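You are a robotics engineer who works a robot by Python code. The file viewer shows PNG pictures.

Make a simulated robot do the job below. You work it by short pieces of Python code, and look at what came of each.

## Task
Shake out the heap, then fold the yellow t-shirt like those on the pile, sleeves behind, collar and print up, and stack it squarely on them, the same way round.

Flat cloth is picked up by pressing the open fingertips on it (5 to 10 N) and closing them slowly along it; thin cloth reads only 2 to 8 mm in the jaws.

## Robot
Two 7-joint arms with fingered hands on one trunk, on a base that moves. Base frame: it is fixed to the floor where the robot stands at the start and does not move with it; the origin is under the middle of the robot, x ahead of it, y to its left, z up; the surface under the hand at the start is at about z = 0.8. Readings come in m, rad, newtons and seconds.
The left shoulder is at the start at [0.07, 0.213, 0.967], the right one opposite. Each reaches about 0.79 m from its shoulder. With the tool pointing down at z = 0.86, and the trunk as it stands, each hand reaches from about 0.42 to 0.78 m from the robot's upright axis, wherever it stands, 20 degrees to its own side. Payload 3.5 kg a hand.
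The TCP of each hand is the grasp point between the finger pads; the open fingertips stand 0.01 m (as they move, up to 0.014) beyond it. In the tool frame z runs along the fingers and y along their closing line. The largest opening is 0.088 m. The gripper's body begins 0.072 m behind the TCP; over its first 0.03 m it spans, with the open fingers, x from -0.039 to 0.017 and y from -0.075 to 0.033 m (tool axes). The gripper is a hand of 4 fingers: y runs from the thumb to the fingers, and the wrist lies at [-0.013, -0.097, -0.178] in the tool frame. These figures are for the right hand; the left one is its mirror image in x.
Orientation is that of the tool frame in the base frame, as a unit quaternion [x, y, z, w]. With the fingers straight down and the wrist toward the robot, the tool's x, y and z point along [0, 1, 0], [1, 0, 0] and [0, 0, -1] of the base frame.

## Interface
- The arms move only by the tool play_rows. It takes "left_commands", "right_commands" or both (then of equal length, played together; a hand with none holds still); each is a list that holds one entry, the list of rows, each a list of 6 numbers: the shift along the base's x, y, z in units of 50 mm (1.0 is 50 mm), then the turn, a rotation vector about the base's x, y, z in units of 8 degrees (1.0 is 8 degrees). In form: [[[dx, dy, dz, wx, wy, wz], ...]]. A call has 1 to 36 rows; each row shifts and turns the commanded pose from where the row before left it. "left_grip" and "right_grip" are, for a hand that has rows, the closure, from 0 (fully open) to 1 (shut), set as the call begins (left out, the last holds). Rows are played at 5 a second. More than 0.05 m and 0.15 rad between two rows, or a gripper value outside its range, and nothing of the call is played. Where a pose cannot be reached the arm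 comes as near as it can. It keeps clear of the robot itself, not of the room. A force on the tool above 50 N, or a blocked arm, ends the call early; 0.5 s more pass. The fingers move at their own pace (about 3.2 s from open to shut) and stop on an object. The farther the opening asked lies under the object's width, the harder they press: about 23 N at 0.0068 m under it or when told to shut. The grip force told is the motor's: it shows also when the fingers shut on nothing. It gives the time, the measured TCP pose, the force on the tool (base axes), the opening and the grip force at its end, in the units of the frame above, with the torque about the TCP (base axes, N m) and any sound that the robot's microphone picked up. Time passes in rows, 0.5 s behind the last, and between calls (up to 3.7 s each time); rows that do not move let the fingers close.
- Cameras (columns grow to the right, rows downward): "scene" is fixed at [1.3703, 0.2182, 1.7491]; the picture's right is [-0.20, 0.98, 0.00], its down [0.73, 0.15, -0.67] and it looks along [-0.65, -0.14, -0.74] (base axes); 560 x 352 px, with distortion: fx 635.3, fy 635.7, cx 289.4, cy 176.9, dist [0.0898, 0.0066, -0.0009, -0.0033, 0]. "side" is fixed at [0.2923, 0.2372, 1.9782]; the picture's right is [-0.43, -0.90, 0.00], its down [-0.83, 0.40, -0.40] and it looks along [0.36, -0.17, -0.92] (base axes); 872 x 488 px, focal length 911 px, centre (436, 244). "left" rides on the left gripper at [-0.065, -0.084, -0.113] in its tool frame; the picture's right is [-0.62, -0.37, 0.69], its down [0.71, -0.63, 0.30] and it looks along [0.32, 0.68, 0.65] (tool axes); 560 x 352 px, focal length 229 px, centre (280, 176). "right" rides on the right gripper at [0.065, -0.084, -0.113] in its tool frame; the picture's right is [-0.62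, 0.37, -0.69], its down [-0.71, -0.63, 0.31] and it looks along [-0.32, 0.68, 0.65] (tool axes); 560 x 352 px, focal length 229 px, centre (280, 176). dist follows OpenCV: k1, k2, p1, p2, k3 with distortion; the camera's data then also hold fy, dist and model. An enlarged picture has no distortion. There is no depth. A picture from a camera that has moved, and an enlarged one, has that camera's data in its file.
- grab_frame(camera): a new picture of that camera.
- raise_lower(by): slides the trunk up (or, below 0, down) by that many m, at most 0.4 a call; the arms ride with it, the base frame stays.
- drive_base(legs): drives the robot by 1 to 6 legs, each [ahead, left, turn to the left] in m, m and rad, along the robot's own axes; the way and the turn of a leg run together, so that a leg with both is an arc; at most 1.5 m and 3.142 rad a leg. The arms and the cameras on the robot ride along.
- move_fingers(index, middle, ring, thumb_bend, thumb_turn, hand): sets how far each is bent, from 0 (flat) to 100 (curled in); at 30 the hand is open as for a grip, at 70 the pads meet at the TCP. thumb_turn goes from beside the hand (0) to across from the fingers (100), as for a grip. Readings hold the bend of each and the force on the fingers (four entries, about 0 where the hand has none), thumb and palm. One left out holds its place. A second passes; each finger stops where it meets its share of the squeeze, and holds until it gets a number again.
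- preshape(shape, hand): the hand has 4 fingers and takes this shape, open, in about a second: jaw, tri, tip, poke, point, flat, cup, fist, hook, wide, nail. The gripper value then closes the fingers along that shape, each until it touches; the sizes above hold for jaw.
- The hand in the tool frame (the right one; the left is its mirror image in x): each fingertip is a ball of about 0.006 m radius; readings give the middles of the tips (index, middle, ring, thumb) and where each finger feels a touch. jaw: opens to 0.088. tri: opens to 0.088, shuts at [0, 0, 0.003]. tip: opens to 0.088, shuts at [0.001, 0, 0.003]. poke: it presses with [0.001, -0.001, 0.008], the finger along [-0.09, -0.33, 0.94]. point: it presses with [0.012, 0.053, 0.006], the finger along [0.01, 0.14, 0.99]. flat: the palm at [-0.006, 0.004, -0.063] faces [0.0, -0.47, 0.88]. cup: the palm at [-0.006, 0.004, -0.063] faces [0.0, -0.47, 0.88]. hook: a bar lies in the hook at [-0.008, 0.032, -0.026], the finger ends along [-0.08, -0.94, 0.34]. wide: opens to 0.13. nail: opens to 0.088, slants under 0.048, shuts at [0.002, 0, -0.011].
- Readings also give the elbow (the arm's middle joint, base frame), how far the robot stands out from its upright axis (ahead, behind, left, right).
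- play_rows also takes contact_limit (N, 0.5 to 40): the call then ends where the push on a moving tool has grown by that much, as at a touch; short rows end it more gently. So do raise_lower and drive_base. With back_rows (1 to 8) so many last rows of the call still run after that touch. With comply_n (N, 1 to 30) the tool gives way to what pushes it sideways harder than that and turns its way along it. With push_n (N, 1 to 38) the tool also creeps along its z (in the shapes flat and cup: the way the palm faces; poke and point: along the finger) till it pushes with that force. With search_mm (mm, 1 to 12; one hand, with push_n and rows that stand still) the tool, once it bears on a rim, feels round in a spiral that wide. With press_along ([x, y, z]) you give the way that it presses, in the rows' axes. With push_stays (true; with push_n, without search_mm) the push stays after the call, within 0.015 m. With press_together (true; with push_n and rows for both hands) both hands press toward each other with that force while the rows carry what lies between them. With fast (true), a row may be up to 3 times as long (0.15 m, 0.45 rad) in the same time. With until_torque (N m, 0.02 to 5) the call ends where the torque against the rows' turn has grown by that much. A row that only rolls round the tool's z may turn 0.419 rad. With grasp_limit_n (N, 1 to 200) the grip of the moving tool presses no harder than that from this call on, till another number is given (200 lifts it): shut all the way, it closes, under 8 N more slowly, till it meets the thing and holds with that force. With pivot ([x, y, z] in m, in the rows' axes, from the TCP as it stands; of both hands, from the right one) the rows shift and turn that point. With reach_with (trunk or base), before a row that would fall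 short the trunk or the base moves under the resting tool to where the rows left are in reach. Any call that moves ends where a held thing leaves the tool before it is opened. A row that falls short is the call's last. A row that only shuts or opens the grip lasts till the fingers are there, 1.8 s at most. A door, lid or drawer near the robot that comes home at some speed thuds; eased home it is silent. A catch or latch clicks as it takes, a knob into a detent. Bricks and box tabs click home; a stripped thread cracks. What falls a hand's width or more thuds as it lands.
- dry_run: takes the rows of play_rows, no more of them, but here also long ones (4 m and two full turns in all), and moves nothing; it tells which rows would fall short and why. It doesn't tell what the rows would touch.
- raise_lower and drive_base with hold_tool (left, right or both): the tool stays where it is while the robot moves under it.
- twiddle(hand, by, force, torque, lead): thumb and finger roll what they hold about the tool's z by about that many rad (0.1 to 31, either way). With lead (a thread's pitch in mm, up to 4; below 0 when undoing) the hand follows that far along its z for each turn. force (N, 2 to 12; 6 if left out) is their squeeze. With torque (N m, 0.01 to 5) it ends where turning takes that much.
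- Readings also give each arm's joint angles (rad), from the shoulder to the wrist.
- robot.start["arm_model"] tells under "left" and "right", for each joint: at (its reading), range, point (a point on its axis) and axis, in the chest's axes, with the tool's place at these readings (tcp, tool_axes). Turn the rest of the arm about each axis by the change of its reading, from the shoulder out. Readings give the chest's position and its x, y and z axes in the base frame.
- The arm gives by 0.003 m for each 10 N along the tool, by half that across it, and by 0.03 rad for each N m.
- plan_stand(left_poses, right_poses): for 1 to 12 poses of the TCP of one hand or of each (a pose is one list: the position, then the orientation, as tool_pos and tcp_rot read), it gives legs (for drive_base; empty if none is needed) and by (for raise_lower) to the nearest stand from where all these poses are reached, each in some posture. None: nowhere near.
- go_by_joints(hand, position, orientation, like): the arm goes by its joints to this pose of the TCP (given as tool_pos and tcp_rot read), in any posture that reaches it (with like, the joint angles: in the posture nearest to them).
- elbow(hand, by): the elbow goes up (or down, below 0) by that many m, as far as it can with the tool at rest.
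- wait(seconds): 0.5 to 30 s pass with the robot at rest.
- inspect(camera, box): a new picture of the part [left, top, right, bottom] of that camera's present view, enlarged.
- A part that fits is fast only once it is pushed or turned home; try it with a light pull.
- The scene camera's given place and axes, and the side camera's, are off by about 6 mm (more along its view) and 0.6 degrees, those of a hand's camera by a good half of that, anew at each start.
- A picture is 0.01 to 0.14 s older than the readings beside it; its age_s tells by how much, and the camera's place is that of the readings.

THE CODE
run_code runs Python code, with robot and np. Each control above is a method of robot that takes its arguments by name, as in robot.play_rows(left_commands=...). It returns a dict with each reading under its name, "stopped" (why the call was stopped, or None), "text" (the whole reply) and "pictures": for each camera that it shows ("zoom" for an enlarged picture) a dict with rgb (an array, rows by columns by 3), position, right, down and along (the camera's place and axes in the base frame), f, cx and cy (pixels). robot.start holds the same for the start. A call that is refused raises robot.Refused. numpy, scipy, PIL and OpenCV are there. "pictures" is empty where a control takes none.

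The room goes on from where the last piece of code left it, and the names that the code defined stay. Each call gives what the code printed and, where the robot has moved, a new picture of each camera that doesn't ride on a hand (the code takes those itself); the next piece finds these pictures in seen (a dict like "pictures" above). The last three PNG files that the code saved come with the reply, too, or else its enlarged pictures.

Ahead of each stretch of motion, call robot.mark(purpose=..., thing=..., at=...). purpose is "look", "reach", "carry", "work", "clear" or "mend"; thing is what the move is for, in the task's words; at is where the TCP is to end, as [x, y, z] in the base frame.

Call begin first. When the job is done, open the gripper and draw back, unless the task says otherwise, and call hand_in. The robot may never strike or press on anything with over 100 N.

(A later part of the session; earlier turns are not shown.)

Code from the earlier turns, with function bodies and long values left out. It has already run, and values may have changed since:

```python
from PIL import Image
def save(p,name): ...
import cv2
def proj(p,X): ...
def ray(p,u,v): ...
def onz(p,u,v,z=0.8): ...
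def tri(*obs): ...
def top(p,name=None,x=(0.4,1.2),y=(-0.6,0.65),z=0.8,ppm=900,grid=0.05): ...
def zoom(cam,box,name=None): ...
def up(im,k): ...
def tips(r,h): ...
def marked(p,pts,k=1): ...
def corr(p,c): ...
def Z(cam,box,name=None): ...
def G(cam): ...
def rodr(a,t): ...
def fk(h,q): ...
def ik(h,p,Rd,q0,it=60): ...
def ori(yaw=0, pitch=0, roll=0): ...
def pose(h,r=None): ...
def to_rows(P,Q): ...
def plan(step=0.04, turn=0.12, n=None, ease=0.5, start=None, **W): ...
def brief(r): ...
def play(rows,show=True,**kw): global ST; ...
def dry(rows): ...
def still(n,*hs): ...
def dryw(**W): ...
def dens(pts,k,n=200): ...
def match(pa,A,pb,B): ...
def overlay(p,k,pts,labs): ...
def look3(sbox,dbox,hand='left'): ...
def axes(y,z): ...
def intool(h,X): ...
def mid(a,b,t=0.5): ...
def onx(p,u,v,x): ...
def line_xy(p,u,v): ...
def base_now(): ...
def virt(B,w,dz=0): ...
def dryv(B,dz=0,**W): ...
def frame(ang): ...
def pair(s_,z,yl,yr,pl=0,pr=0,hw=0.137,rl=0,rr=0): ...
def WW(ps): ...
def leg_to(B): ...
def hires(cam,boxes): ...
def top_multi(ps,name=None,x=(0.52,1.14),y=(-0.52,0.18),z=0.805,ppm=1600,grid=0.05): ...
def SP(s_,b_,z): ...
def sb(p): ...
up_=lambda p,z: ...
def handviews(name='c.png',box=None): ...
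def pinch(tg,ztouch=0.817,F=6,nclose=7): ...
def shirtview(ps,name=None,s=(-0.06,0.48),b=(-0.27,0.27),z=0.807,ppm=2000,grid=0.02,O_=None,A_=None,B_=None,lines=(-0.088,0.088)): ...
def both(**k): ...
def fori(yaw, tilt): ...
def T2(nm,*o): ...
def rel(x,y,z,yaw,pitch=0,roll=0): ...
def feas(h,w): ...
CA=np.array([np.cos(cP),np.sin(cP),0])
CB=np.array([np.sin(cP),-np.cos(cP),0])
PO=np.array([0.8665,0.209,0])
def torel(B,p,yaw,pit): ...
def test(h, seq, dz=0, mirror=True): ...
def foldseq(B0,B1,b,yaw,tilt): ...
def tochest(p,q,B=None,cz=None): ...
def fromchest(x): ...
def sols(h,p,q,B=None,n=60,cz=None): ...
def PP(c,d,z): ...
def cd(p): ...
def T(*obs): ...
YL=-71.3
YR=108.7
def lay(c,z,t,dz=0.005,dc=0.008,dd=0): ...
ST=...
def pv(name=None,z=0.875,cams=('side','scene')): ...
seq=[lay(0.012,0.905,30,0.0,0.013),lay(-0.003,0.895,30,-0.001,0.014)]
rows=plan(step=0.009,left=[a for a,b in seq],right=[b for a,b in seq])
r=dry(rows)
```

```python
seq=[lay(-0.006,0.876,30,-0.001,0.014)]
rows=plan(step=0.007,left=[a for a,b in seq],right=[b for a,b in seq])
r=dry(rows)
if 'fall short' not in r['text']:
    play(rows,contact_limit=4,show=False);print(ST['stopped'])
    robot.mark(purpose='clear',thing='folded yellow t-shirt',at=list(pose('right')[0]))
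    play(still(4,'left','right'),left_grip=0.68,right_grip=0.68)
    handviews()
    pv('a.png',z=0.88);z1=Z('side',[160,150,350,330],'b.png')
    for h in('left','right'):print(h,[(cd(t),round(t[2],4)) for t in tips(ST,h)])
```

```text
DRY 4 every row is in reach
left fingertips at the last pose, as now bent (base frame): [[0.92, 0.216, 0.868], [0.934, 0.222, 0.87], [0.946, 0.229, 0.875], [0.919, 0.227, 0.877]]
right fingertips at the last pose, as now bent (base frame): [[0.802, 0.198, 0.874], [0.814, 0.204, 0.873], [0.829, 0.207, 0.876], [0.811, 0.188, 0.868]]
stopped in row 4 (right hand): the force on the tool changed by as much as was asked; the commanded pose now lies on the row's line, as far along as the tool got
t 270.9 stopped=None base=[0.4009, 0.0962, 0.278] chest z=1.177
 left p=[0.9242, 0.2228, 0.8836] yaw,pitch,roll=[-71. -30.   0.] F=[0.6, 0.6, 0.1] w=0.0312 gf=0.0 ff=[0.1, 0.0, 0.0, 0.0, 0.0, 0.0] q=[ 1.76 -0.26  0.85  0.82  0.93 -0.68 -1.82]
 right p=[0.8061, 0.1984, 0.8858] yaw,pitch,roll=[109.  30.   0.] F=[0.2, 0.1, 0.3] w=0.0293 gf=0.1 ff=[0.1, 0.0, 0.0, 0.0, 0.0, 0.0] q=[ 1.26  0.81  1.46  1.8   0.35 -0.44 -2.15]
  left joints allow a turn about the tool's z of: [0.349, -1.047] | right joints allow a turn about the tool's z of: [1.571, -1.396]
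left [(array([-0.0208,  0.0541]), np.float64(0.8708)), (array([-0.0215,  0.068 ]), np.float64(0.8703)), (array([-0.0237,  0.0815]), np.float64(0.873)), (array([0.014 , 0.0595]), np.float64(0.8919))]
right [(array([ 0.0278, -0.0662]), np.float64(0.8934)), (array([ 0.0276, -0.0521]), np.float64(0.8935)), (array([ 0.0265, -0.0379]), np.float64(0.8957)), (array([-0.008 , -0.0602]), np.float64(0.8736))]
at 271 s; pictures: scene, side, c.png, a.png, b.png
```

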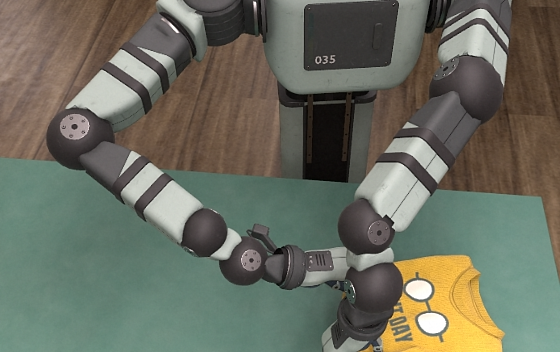

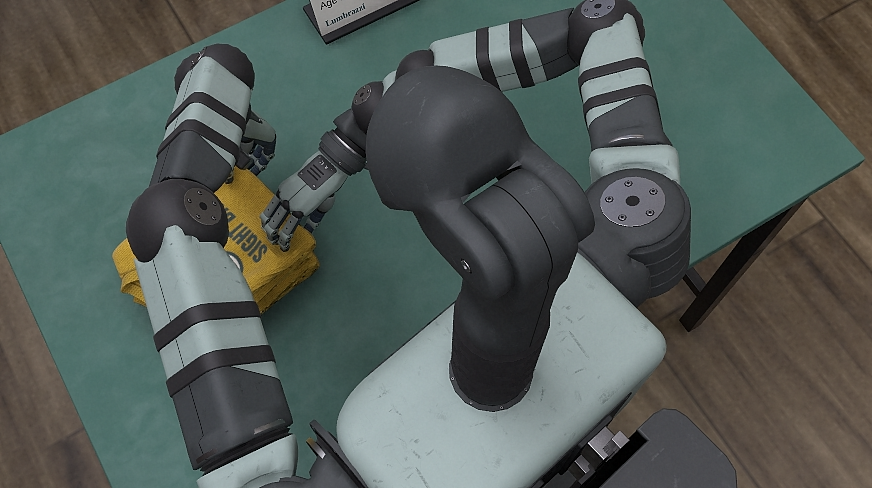

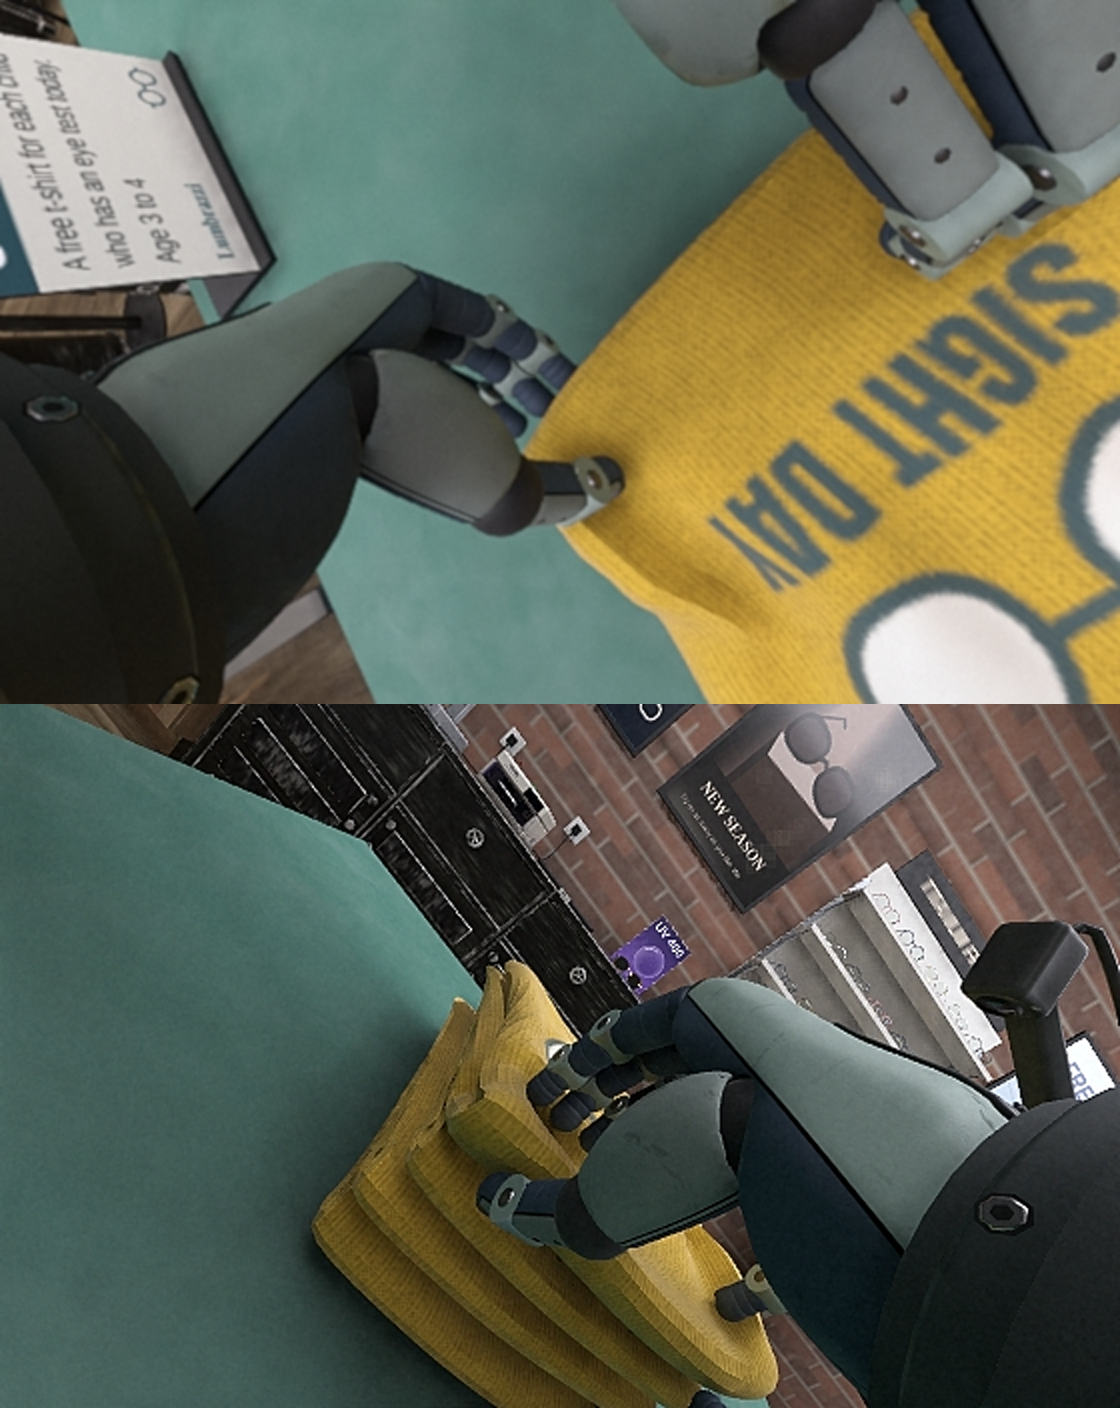

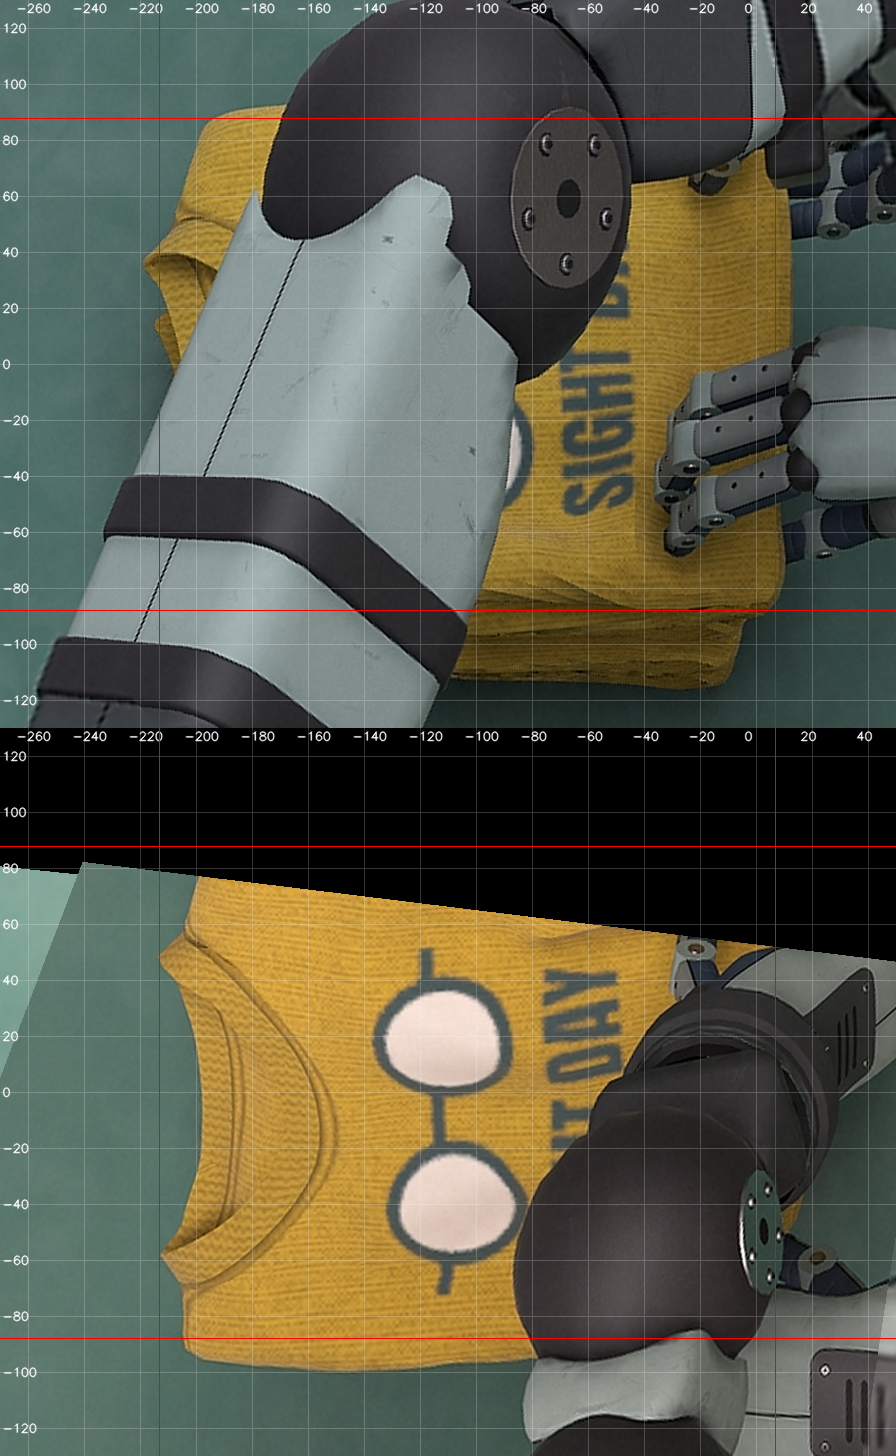

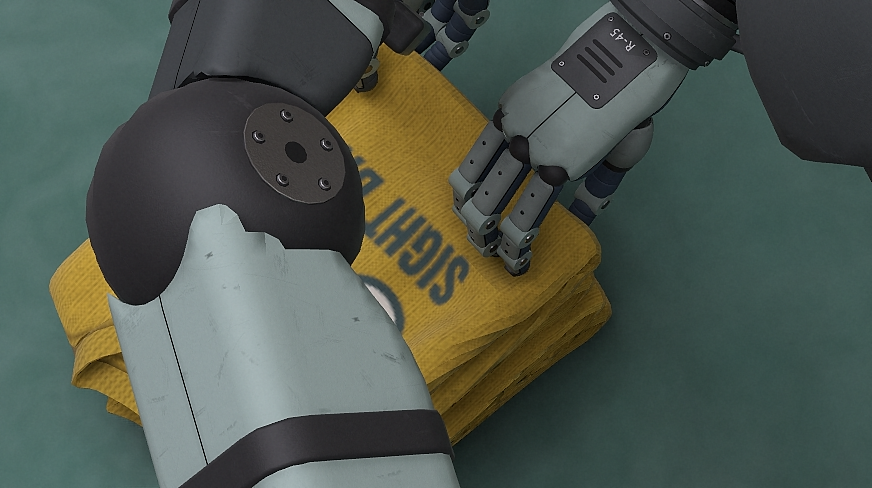

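```python
pl,ql=pose('left');pr,qr=pose('right')
Lw=[(pl-0.018*CA+[0,0,0.010],ori(YL,-28)),(pl-0.028*CA+[0,0,0.05],ori(YL+3,-18)),(np.array([0.87,0.30,1.02]),ori(-55,-5)),(np.array([0.74,0.50,1.05]),ori(-35,0))]
Rw=[(pr-0.018*CA+[0,0,0.010],ori(YR,30)),(pr-0.045*CA+[0,0,0.05],ori(YR-3,24)),(np.array([0.83,0.07,0.99]),ori(90,12)),(np.array([0.85,-0.01,1.02]),ori(70,5))]
rows=plan(step=0.03,ease=0.8,left=Lw,right=Rw)
r=dry(rows)
if 'fall short' not in r['text']:
    robot.mark(purpose='clear',thing='folded yellow t-shirt',at=list(Rw[-1][0]))
    play(rows)
    handviews()
    pv('a.png',z=0.88);z1=Z('side',[100,150,350,370],'b.png')
```

```text
DRY 19 every row is in reach
left fingertips at the last pose, as now bent (base frame): [[0.753, 0.485, 1.047], [0.761, 0.496, 1.047], [0.77, 0.507, 1.05], [0.722, 0.512, 1.048]]
right fingertips at the last pose, as now bent (base frame): [[0.852, 0.011, 1.019], [0.866, 0.007, 1.019], [0.879, 0.002, 1.022], [0.843, -0.029, 1.016]]
t 275.7 stopped=None base=[0.4009, 0.0962, 0.278] chest z=1.178
 left p=[0.7403, 0.5007, 1.0506] yaw,pitch,roll=[-35.   0.   0.] F=[0.1, 0.3, 0.4] w=0.0312 gf=0.1 ff=[0.1, 0.0, 0.0, 0.0, 0.1, 0.1] q=[ 2.21  1.35  1.26  1.97  1.14 -0.38 -1.68]
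 right p=[0.8506, -0.0087, 1.0201] yaw,pitch,roll=[70.  5. -0.] F=[0.1, 0.2, 0.2] w=0.0293 gf=0.0 ff=[0.1, 0.0, 0.0, 0.1, 0.0, 0.0] q=[ 1.84  1.42  1.56  2.26  0.99 -0.22 -1.52]
  left joints allow a turn about the tool's z of: [0.873, -4.538] | right joints allow a turn about the tool's z of: [0.698, -1.222]
at 276 s; pictures: scene, side, c.png, a.png, b.png
```

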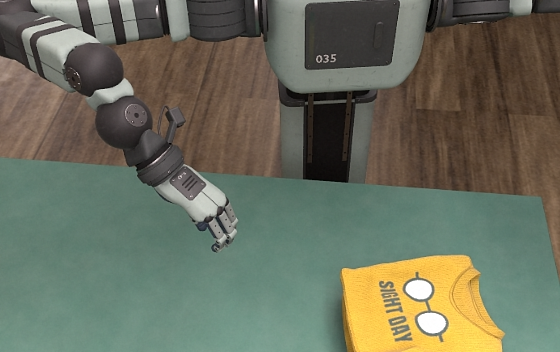

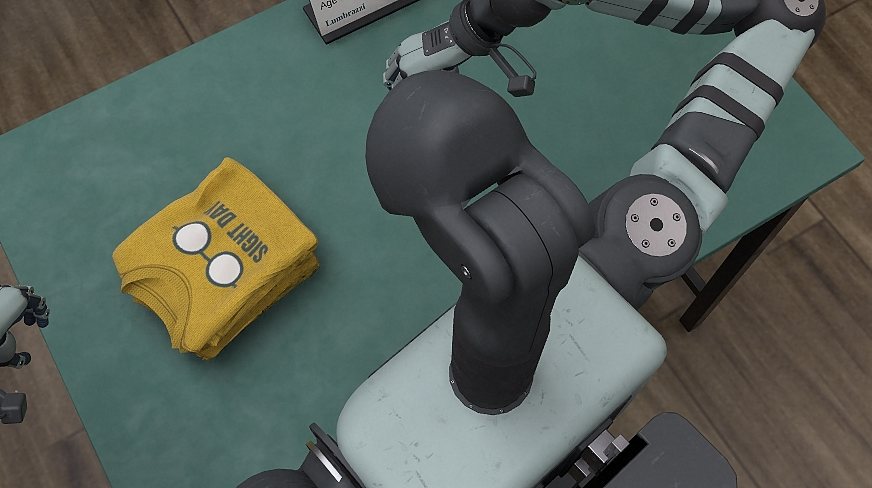

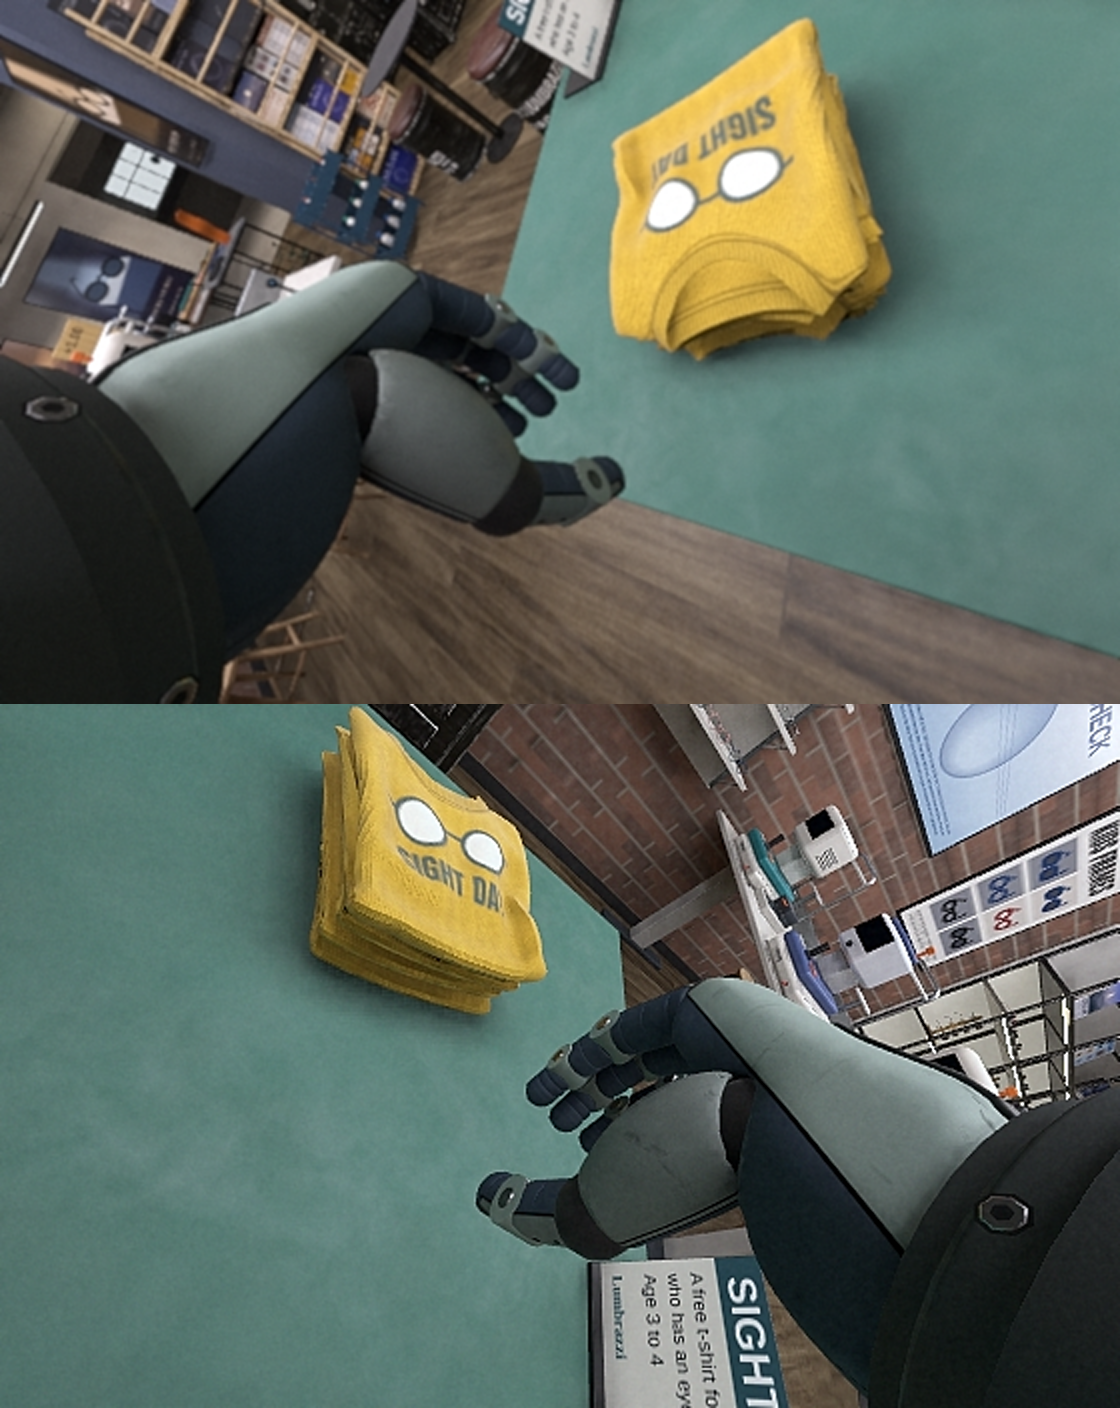

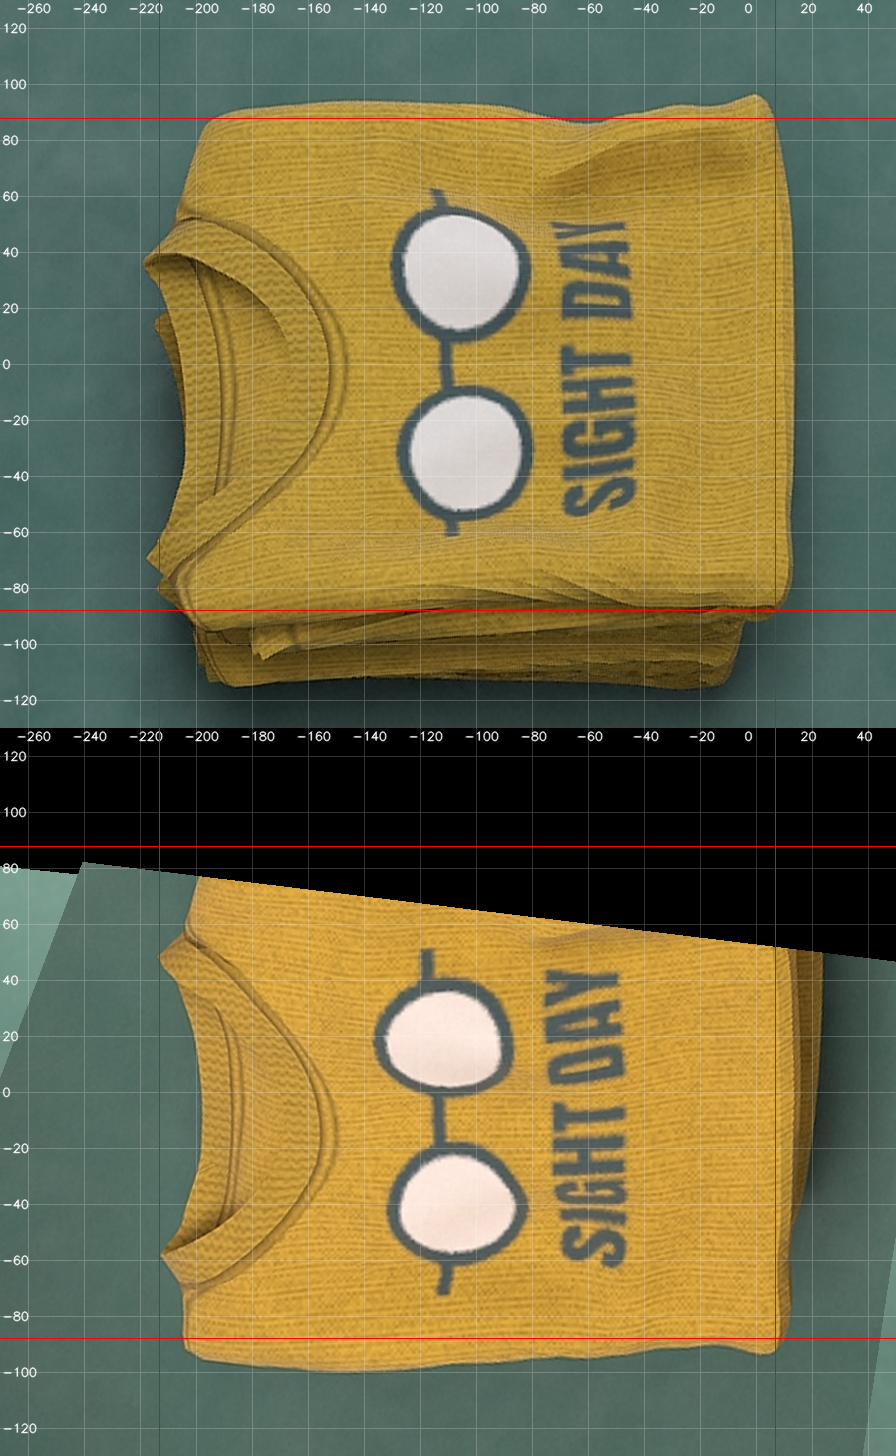

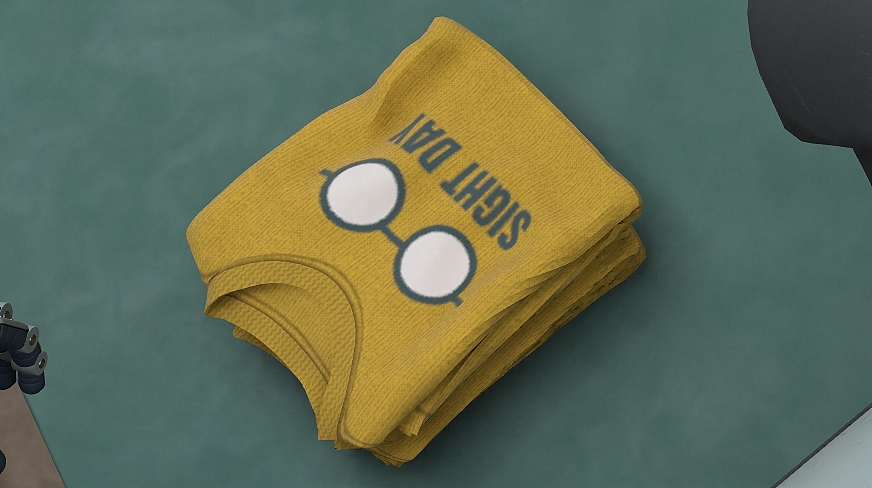

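```python
zl=zoom('left',[285,0,475,190],'c.png');zr=zoom('right',[135,0,295,165],'d.png')
zs=Z('side',[100,150,350,370]);zc=Z('scene',[330,240,520,352],'b.png')
print(zl['rgb'].shape,zr['rgb'].shape,zc['rgb'].shape)
def lenses(p):
    im=p['rgb'].astype(int);m=((im.min(2)>165)&(im.max(2)-im.min(2)<60)).astype('uint8')
    n,l,st,ce=cv2.connectedComponentsWithStats(m);i=np.argsort(-st[1:,4])[:3]+1
    return [(np.round(ce[k],1),st[k,4]) for k in i]
for p in(zs,zc,zl,zr):print(lenses(p))
```

```text
(352, 560, 3) (352, 560, 3) (350, 560, 3)
[(array([434.6, 264.3]), np.int32(3404)), (array([362.9, 193.5]), np.int32(3331)), (array([ 10.5, 319. ]), np.int32(2))]
[(array([300.2, 252.8]), np.int32(3719)), (array([263.2, 155.7]), np.int32(3292))]
[(array([269.5, 160. ]), np.int32(1628)), (array([197. , 189.7]), np.int32(1271)), (array([53.2, 13.3]), np.int32(64))]
[(array([269.4, 125.7]), np.int32(1460)), (array([337.6, 156.1]), np.int32(1013)), (array([273.1,  12.4]), np.int32(45))]
at 276 s; pictures: c.png, d.png, b.png
```

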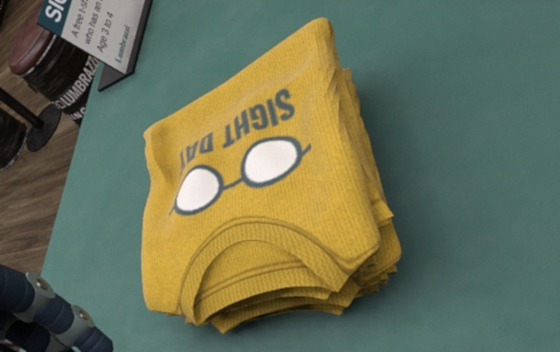

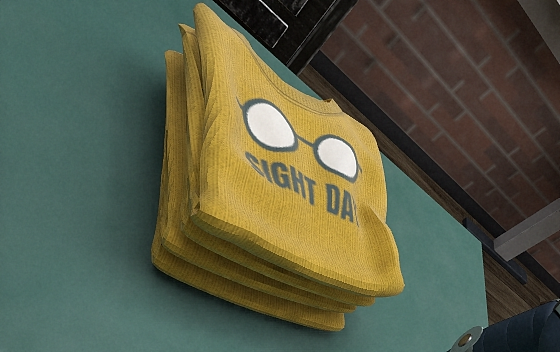

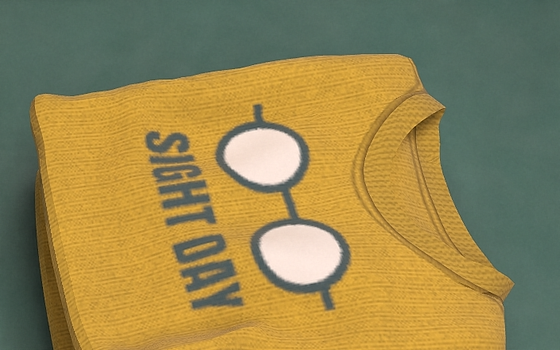

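```python
for n,obs in dict(lensN=[(zs,(434.6,264.3)),(zc,(263.2,155.7))],lensF=[(zs,(362.9,193.5)),(zc,(300.2,252.8))],
  tipN=[(zs,(319,440)),(zc,(445,107))],tipF=[(zs,(205,315)),(zc,(514,286))],
  neck=[(zs,(353,303)),(zc,(364,204))],
  foldN=[(zs,(638,203)),(zc,(36,98)),(zr,(192,212))],foldF=[(zs,(440,18)),(zr,(402,290)),(zl,(145,133))],
  shN=[(zs,(372,447)),(zc,(410,57))],
  S=[(zs,(517,236)),(zc,(168,141))],Y=[(zs,(408,132)),(zc,(218,300))],
  ridge=[(zs,(385,90)),(zr,(385,228)),(zl,(150,175))]).items():
    X,e=T(*obs);print(n,cd(X),round(X[2],3),round(e,4))
```

```text
lensN [ 0.1046 -0.0353] 0.888 0.0001
lensF [0.1071 0.026 ] 0.894 0.0001
tipN [ 0.2176 -0.065 ] 0.868 0.0
tipF [0.2191 0.0432] 0.866 0.0
neck [ 0.154  -0.0117] 0.869 0.0018
foldN [-0.0069 -0.089 ] 0.883 0.0028
foldF [-0.0029  0.0859] 0.894 0.0042
shN [ 0.2012 -0.0928] 0.88 0.0027
S [ 0.0581 -0.0529] 0.884 0.0
Y [0.0619 0.0429] 0.886 0.0003
ridge [0.0551 0.0738] 0.895 0.0047
at 276 s; pictures: none, as the robot has not moved
```

```python
pl,ql=pose('left');pr,qr=pose('right')
Lw=[(pl+[-0.04,0.04,0.02],ori(-25,0))];Rw=[(pr+[0.0,-0.06,0.02],ori(62,5))]
rows=plan(n=7,left=Lw,right=Rw)
r=dry(rows)
if 'fall short' not in r['text']:
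    robot.mark(purpose='clear',thing='pile of t-shirts',at=list(Rw[0][0]))
    play(rows,left_grip=0.0,right_grip=0.0)
z1=Z('side',[100,150,350,370],'a.png')
print(lenses(z1))
```

```text
DRY 7 every row is in reach
left fingertips at the last pose, as now bent (base frame): [[0.716, 0.527, 1.067], [0.722, 0.54, 1.067], [0.729, 0.552, 1.07], [0.681, 0.549, 1.068]]
right fingertips at the last pose, as now bent (base frame): [[0.855, -0.049, 1.038], [0.868, -0.056, 1.038], [0.88, -0.062, 1.041], [0.841, -0.087, 1.036]]
t 277.6 stopped=None base=[0.4009, 0.0962, 0.278] chest z=1.178
 left p=[0.6997, 0.5405, 1.0702] yaw,pitch,roll=[-25.  -0.  -0.] F=[-0.3, 0.1, 0.2] w=0.0806 gf=0.0 ff=[0.0, 0.0, 0.1, 0.1, 0.0, 0.1] q=[ 2.33  1.49  1.31  1.99  1.33 -0.36 -1.64]
 right p=[0.8496, -0.0693, 1.0397] yaw,pitch,roll=[62.  5.  0.] F=[0.2, 0.1, 0.1] w=0.0828 gf=0.0 ff=[0.0, 0.0, 0.1, 0.1, 0.0, 0.0] q=[ 1.93  1.59  1.6   2.26  1.12 -0.3  -1.53]
  left joints allow a turn about the tool's z of: [1.047, -4.538] | right joints allow a turn about the tool's z of: [0.698, -1.222]
[(array([434.6, 264.3]), np.int32(3407)), (array([362.9, 193.5]), np.int32(3331))]
at 278 s; pictures: scene, side, a.png
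```

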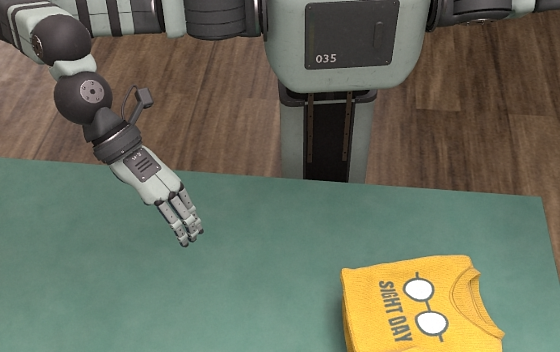

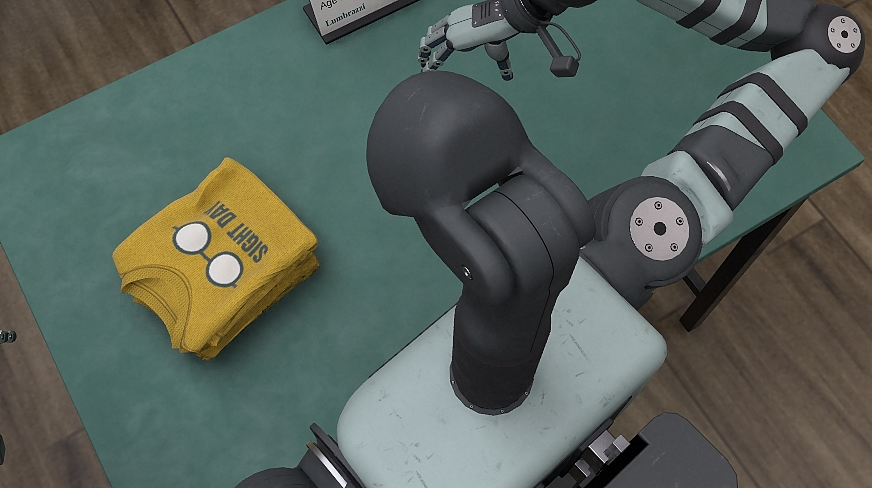

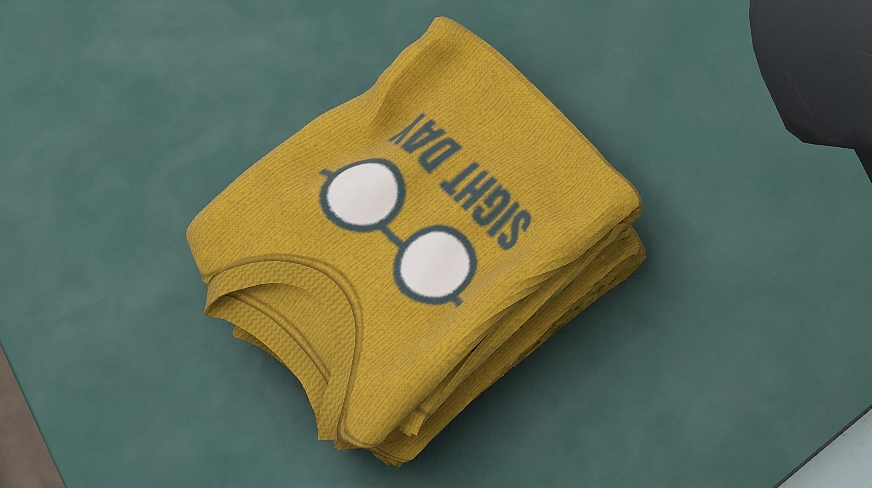

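Request:
hand_in()

```text
Handed in.
```

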